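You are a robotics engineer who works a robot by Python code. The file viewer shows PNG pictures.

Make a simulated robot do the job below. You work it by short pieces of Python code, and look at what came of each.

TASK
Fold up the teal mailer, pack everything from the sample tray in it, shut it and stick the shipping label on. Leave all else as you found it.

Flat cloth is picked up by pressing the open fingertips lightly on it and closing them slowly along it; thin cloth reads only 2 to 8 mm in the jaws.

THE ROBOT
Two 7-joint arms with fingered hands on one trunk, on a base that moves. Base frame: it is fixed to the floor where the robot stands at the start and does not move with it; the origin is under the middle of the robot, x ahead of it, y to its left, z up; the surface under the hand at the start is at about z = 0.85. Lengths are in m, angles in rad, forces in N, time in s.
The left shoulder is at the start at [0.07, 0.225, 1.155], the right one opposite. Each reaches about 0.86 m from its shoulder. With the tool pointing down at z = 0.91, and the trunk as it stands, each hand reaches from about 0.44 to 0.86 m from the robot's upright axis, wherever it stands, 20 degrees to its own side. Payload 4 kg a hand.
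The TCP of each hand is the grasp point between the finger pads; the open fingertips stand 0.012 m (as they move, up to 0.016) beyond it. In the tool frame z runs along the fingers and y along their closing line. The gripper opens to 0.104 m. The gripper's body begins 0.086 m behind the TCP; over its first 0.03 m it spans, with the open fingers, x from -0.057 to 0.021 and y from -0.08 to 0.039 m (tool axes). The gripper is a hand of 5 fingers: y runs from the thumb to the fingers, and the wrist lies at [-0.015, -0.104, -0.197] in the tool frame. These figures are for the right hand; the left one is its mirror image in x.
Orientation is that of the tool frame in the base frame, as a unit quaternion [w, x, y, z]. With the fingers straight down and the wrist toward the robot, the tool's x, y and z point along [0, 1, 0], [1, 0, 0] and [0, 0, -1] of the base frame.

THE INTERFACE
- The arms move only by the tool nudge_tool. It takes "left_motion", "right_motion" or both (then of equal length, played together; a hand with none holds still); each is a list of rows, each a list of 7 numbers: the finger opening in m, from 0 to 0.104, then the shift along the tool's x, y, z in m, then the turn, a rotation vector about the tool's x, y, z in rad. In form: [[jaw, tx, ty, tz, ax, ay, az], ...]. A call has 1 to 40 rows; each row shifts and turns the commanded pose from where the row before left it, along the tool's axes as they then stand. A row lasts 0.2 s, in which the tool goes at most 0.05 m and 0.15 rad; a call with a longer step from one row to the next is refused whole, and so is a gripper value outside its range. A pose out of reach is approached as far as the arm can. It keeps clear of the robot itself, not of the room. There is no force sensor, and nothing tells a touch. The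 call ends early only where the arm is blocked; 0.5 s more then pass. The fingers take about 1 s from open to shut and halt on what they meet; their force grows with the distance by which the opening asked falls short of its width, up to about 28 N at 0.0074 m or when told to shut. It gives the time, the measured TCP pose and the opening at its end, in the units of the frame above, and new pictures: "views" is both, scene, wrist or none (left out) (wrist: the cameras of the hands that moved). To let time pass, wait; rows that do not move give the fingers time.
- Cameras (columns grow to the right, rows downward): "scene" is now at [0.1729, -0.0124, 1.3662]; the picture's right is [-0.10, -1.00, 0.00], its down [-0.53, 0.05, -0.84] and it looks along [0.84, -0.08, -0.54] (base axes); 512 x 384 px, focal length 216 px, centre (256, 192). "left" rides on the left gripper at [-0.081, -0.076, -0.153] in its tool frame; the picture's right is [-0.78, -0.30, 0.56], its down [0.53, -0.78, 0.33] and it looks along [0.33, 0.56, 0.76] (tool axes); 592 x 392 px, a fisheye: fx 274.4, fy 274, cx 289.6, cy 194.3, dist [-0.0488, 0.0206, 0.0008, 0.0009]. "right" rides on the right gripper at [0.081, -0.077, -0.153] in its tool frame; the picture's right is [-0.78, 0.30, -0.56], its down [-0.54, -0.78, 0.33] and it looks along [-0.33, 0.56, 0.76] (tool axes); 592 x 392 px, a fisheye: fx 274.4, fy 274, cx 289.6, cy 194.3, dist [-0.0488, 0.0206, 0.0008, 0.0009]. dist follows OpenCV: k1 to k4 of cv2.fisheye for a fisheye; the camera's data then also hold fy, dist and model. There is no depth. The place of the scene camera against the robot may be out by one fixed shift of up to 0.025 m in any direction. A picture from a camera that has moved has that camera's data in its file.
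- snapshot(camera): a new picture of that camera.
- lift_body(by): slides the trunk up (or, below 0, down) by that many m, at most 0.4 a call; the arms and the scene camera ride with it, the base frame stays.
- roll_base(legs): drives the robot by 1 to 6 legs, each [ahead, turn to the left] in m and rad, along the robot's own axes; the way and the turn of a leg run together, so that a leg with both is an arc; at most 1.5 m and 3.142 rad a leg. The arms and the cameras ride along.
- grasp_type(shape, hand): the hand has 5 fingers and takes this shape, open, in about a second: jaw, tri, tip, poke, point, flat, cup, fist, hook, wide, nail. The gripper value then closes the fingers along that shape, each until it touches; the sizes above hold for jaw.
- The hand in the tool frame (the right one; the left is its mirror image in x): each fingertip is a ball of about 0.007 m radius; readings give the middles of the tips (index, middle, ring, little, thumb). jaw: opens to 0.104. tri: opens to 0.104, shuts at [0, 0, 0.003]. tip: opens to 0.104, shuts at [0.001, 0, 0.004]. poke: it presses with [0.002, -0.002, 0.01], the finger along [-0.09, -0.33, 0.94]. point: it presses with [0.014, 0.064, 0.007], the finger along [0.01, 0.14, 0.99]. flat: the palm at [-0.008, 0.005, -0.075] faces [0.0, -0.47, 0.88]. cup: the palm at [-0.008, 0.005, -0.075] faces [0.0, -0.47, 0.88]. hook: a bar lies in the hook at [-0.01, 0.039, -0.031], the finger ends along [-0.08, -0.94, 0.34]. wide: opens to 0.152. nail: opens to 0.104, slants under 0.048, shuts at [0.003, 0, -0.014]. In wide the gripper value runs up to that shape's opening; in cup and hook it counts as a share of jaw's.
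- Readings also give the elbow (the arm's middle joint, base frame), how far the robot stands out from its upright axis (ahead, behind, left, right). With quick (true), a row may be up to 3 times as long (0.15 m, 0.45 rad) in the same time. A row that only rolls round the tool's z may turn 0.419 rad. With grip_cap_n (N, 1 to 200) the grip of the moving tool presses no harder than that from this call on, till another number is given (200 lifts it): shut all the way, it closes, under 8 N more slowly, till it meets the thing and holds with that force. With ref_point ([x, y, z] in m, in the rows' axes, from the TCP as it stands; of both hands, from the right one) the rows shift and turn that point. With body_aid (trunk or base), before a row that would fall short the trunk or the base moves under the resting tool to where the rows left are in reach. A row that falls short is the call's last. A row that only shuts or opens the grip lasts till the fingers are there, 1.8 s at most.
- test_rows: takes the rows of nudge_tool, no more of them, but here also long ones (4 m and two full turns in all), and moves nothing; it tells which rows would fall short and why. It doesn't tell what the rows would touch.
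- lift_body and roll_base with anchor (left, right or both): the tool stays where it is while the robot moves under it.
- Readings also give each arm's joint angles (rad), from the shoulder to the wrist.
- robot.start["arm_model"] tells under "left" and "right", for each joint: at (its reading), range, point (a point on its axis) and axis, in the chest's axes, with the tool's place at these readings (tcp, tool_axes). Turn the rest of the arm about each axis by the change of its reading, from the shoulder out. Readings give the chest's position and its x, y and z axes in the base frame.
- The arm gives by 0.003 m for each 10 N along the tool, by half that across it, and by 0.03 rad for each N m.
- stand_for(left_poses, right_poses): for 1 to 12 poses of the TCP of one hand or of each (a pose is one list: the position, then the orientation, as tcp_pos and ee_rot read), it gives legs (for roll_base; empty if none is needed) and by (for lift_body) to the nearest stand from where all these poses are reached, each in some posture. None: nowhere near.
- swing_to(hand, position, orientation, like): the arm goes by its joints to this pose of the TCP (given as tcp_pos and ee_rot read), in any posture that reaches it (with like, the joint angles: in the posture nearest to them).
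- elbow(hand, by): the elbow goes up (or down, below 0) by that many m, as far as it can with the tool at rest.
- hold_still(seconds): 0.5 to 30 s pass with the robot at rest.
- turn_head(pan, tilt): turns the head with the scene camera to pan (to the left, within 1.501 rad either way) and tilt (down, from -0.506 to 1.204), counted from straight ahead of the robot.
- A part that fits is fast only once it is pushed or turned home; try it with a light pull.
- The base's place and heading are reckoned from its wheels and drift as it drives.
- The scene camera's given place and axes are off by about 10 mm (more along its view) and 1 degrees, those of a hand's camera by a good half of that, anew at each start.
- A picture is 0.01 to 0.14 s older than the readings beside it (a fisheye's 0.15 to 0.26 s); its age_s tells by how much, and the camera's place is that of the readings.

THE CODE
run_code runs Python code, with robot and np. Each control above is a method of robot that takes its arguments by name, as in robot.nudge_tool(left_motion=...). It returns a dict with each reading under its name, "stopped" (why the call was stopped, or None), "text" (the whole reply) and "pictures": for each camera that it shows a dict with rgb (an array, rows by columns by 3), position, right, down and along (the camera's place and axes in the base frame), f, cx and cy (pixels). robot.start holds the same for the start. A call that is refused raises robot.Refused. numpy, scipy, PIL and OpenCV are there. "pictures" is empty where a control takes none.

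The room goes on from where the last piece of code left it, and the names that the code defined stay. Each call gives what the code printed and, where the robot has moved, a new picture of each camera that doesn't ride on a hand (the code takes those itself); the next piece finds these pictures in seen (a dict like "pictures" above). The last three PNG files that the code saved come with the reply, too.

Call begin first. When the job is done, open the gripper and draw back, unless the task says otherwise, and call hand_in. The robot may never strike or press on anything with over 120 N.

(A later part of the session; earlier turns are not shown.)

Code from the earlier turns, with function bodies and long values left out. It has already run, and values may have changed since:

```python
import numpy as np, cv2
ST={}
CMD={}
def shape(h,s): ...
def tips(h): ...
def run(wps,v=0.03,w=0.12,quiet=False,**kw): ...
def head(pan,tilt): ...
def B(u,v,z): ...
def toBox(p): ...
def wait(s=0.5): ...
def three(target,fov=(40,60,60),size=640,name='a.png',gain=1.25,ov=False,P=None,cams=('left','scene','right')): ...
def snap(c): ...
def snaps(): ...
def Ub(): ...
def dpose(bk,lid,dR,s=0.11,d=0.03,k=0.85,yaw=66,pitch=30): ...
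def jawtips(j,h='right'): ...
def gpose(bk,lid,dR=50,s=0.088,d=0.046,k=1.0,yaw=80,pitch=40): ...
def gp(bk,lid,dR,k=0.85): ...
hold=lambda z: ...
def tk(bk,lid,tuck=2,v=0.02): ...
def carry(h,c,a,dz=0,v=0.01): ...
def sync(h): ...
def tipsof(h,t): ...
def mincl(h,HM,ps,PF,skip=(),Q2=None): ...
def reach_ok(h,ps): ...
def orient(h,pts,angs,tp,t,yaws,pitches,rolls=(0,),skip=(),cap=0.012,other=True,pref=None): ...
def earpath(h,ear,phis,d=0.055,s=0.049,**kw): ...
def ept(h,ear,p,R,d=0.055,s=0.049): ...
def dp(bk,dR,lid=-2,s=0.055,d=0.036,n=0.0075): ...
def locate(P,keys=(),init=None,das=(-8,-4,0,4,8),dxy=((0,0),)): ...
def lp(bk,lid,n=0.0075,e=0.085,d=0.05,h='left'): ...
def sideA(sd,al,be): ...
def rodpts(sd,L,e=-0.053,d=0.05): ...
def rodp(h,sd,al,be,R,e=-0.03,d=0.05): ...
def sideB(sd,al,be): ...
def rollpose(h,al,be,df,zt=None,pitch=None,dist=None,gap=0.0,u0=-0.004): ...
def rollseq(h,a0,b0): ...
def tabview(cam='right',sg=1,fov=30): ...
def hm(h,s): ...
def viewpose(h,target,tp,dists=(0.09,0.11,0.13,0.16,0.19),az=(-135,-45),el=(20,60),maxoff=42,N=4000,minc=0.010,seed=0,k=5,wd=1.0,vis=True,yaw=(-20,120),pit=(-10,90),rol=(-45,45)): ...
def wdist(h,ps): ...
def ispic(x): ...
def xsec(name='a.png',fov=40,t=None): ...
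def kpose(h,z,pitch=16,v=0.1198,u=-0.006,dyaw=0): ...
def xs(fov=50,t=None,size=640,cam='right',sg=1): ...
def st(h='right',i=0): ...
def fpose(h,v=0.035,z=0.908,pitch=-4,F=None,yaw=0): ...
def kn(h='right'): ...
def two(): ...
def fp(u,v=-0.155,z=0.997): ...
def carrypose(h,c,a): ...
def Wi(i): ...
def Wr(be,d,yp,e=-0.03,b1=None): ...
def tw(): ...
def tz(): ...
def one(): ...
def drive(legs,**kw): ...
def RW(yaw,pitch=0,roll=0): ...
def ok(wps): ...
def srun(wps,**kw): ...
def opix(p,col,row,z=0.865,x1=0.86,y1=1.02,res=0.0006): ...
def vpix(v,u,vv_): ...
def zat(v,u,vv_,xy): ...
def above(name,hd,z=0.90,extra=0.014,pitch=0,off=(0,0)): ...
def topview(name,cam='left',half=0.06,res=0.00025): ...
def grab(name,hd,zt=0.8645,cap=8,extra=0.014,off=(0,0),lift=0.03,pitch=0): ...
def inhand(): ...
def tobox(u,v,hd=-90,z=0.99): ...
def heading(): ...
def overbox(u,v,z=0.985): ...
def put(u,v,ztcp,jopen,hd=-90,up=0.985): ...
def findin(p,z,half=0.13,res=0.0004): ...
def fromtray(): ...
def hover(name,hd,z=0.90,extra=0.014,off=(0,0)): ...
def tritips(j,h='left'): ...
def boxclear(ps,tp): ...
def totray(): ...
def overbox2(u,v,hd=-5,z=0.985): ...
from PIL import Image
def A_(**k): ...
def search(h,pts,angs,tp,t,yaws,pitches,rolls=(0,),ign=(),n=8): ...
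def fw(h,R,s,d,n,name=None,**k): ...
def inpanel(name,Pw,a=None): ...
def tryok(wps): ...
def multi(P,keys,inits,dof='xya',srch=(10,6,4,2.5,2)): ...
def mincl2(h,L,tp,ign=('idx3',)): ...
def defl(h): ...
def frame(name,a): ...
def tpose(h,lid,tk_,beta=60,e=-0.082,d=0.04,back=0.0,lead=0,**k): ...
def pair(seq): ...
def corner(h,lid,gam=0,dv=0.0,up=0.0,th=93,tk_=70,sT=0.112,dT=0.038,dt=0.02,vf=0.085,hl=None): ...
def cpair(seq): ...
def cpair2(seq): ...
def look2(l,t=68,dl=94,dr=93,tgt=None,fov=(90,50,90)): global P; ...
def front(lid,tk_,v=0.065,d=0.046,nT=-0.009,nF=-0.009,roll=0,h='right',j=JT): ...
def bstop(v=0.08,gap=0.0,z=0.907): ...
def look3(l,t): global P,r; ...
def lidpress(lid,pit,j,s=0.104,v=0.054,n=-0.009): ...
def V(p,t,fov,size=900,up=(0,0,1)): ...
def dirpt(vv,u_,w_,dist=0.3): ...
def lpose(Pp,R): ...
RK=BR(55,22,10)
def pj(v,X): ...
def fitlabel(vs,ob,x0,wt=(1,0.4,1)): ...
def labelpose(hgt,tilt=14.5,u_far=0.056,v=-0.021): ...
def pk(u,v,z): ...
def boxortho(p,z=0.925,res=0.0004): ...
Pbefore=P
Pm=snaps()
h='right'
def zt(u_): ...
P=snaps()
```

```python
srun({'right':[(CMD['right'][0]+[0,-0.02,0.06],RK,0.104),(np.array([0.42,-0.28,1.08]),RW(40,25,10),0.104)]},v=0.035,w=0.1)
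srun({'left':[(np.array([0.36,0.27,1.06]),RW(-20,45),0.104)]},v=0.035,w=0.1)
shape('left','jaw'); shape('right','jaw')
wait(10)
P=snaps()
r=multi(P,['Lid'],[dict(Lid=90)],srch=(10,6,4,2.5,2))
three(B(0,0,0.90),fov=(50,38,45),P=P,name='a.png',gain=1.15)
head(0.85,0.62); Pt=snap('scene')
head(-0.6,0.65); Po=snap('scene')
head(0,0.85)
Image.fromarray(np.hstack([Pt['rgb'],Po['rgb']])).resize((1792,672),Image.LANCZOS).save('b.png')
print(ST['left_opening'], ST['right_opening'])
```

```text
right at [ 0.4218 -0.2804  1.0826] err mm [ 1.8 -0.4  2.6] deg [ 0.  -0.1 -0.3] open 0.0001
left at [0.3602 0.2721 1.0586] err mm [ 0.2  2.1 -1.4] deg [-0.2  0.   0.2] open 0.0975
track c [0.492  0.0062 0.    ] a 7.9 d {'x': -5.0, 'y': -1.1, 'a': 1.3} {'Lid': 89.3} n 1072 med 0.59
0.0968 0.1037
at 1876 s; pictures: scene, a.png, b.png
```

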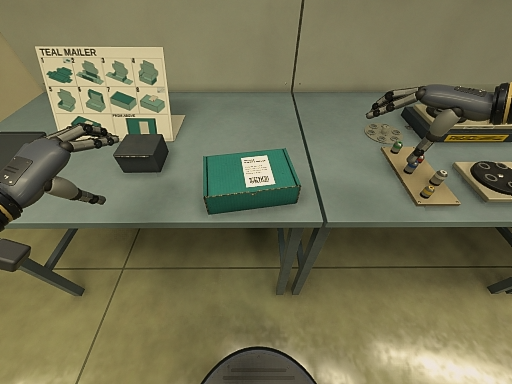

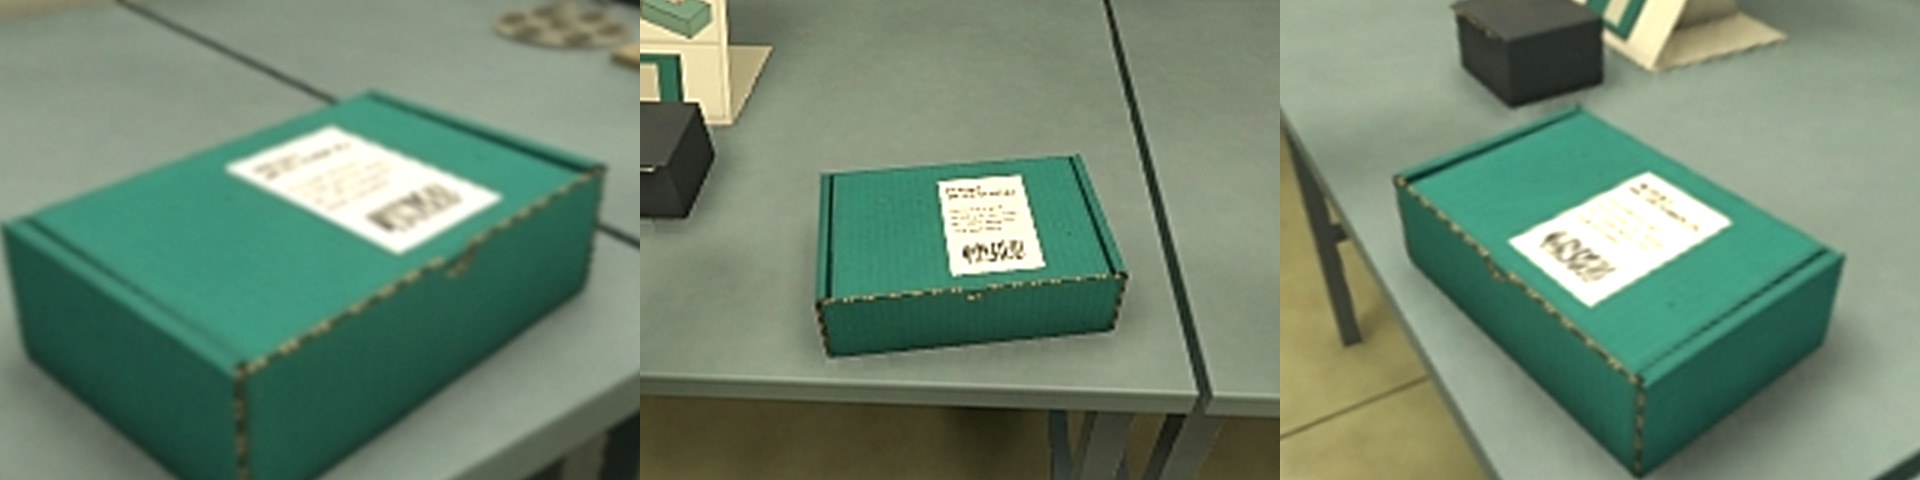

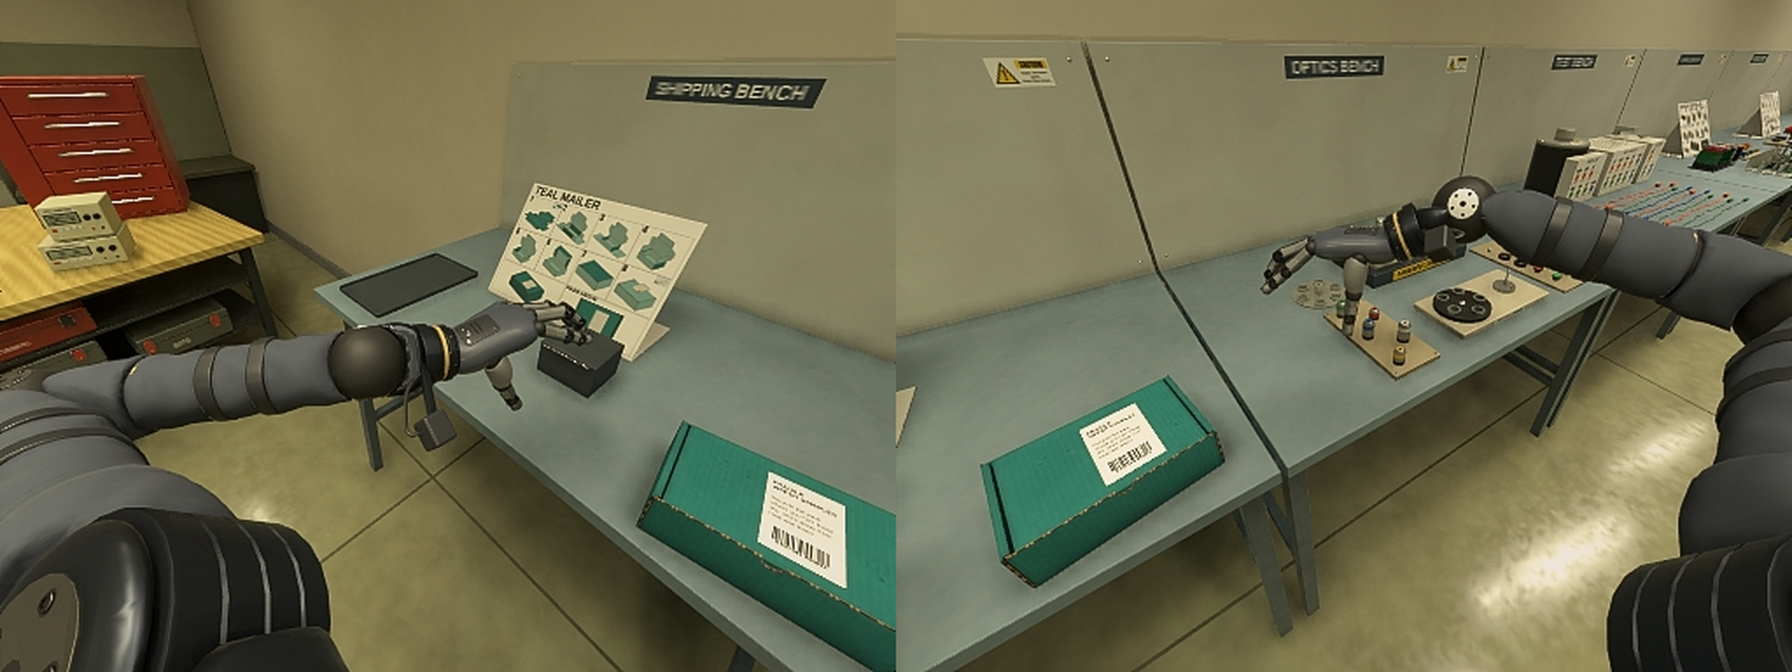

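Request:
hand_in()

```text
Handed in.
```

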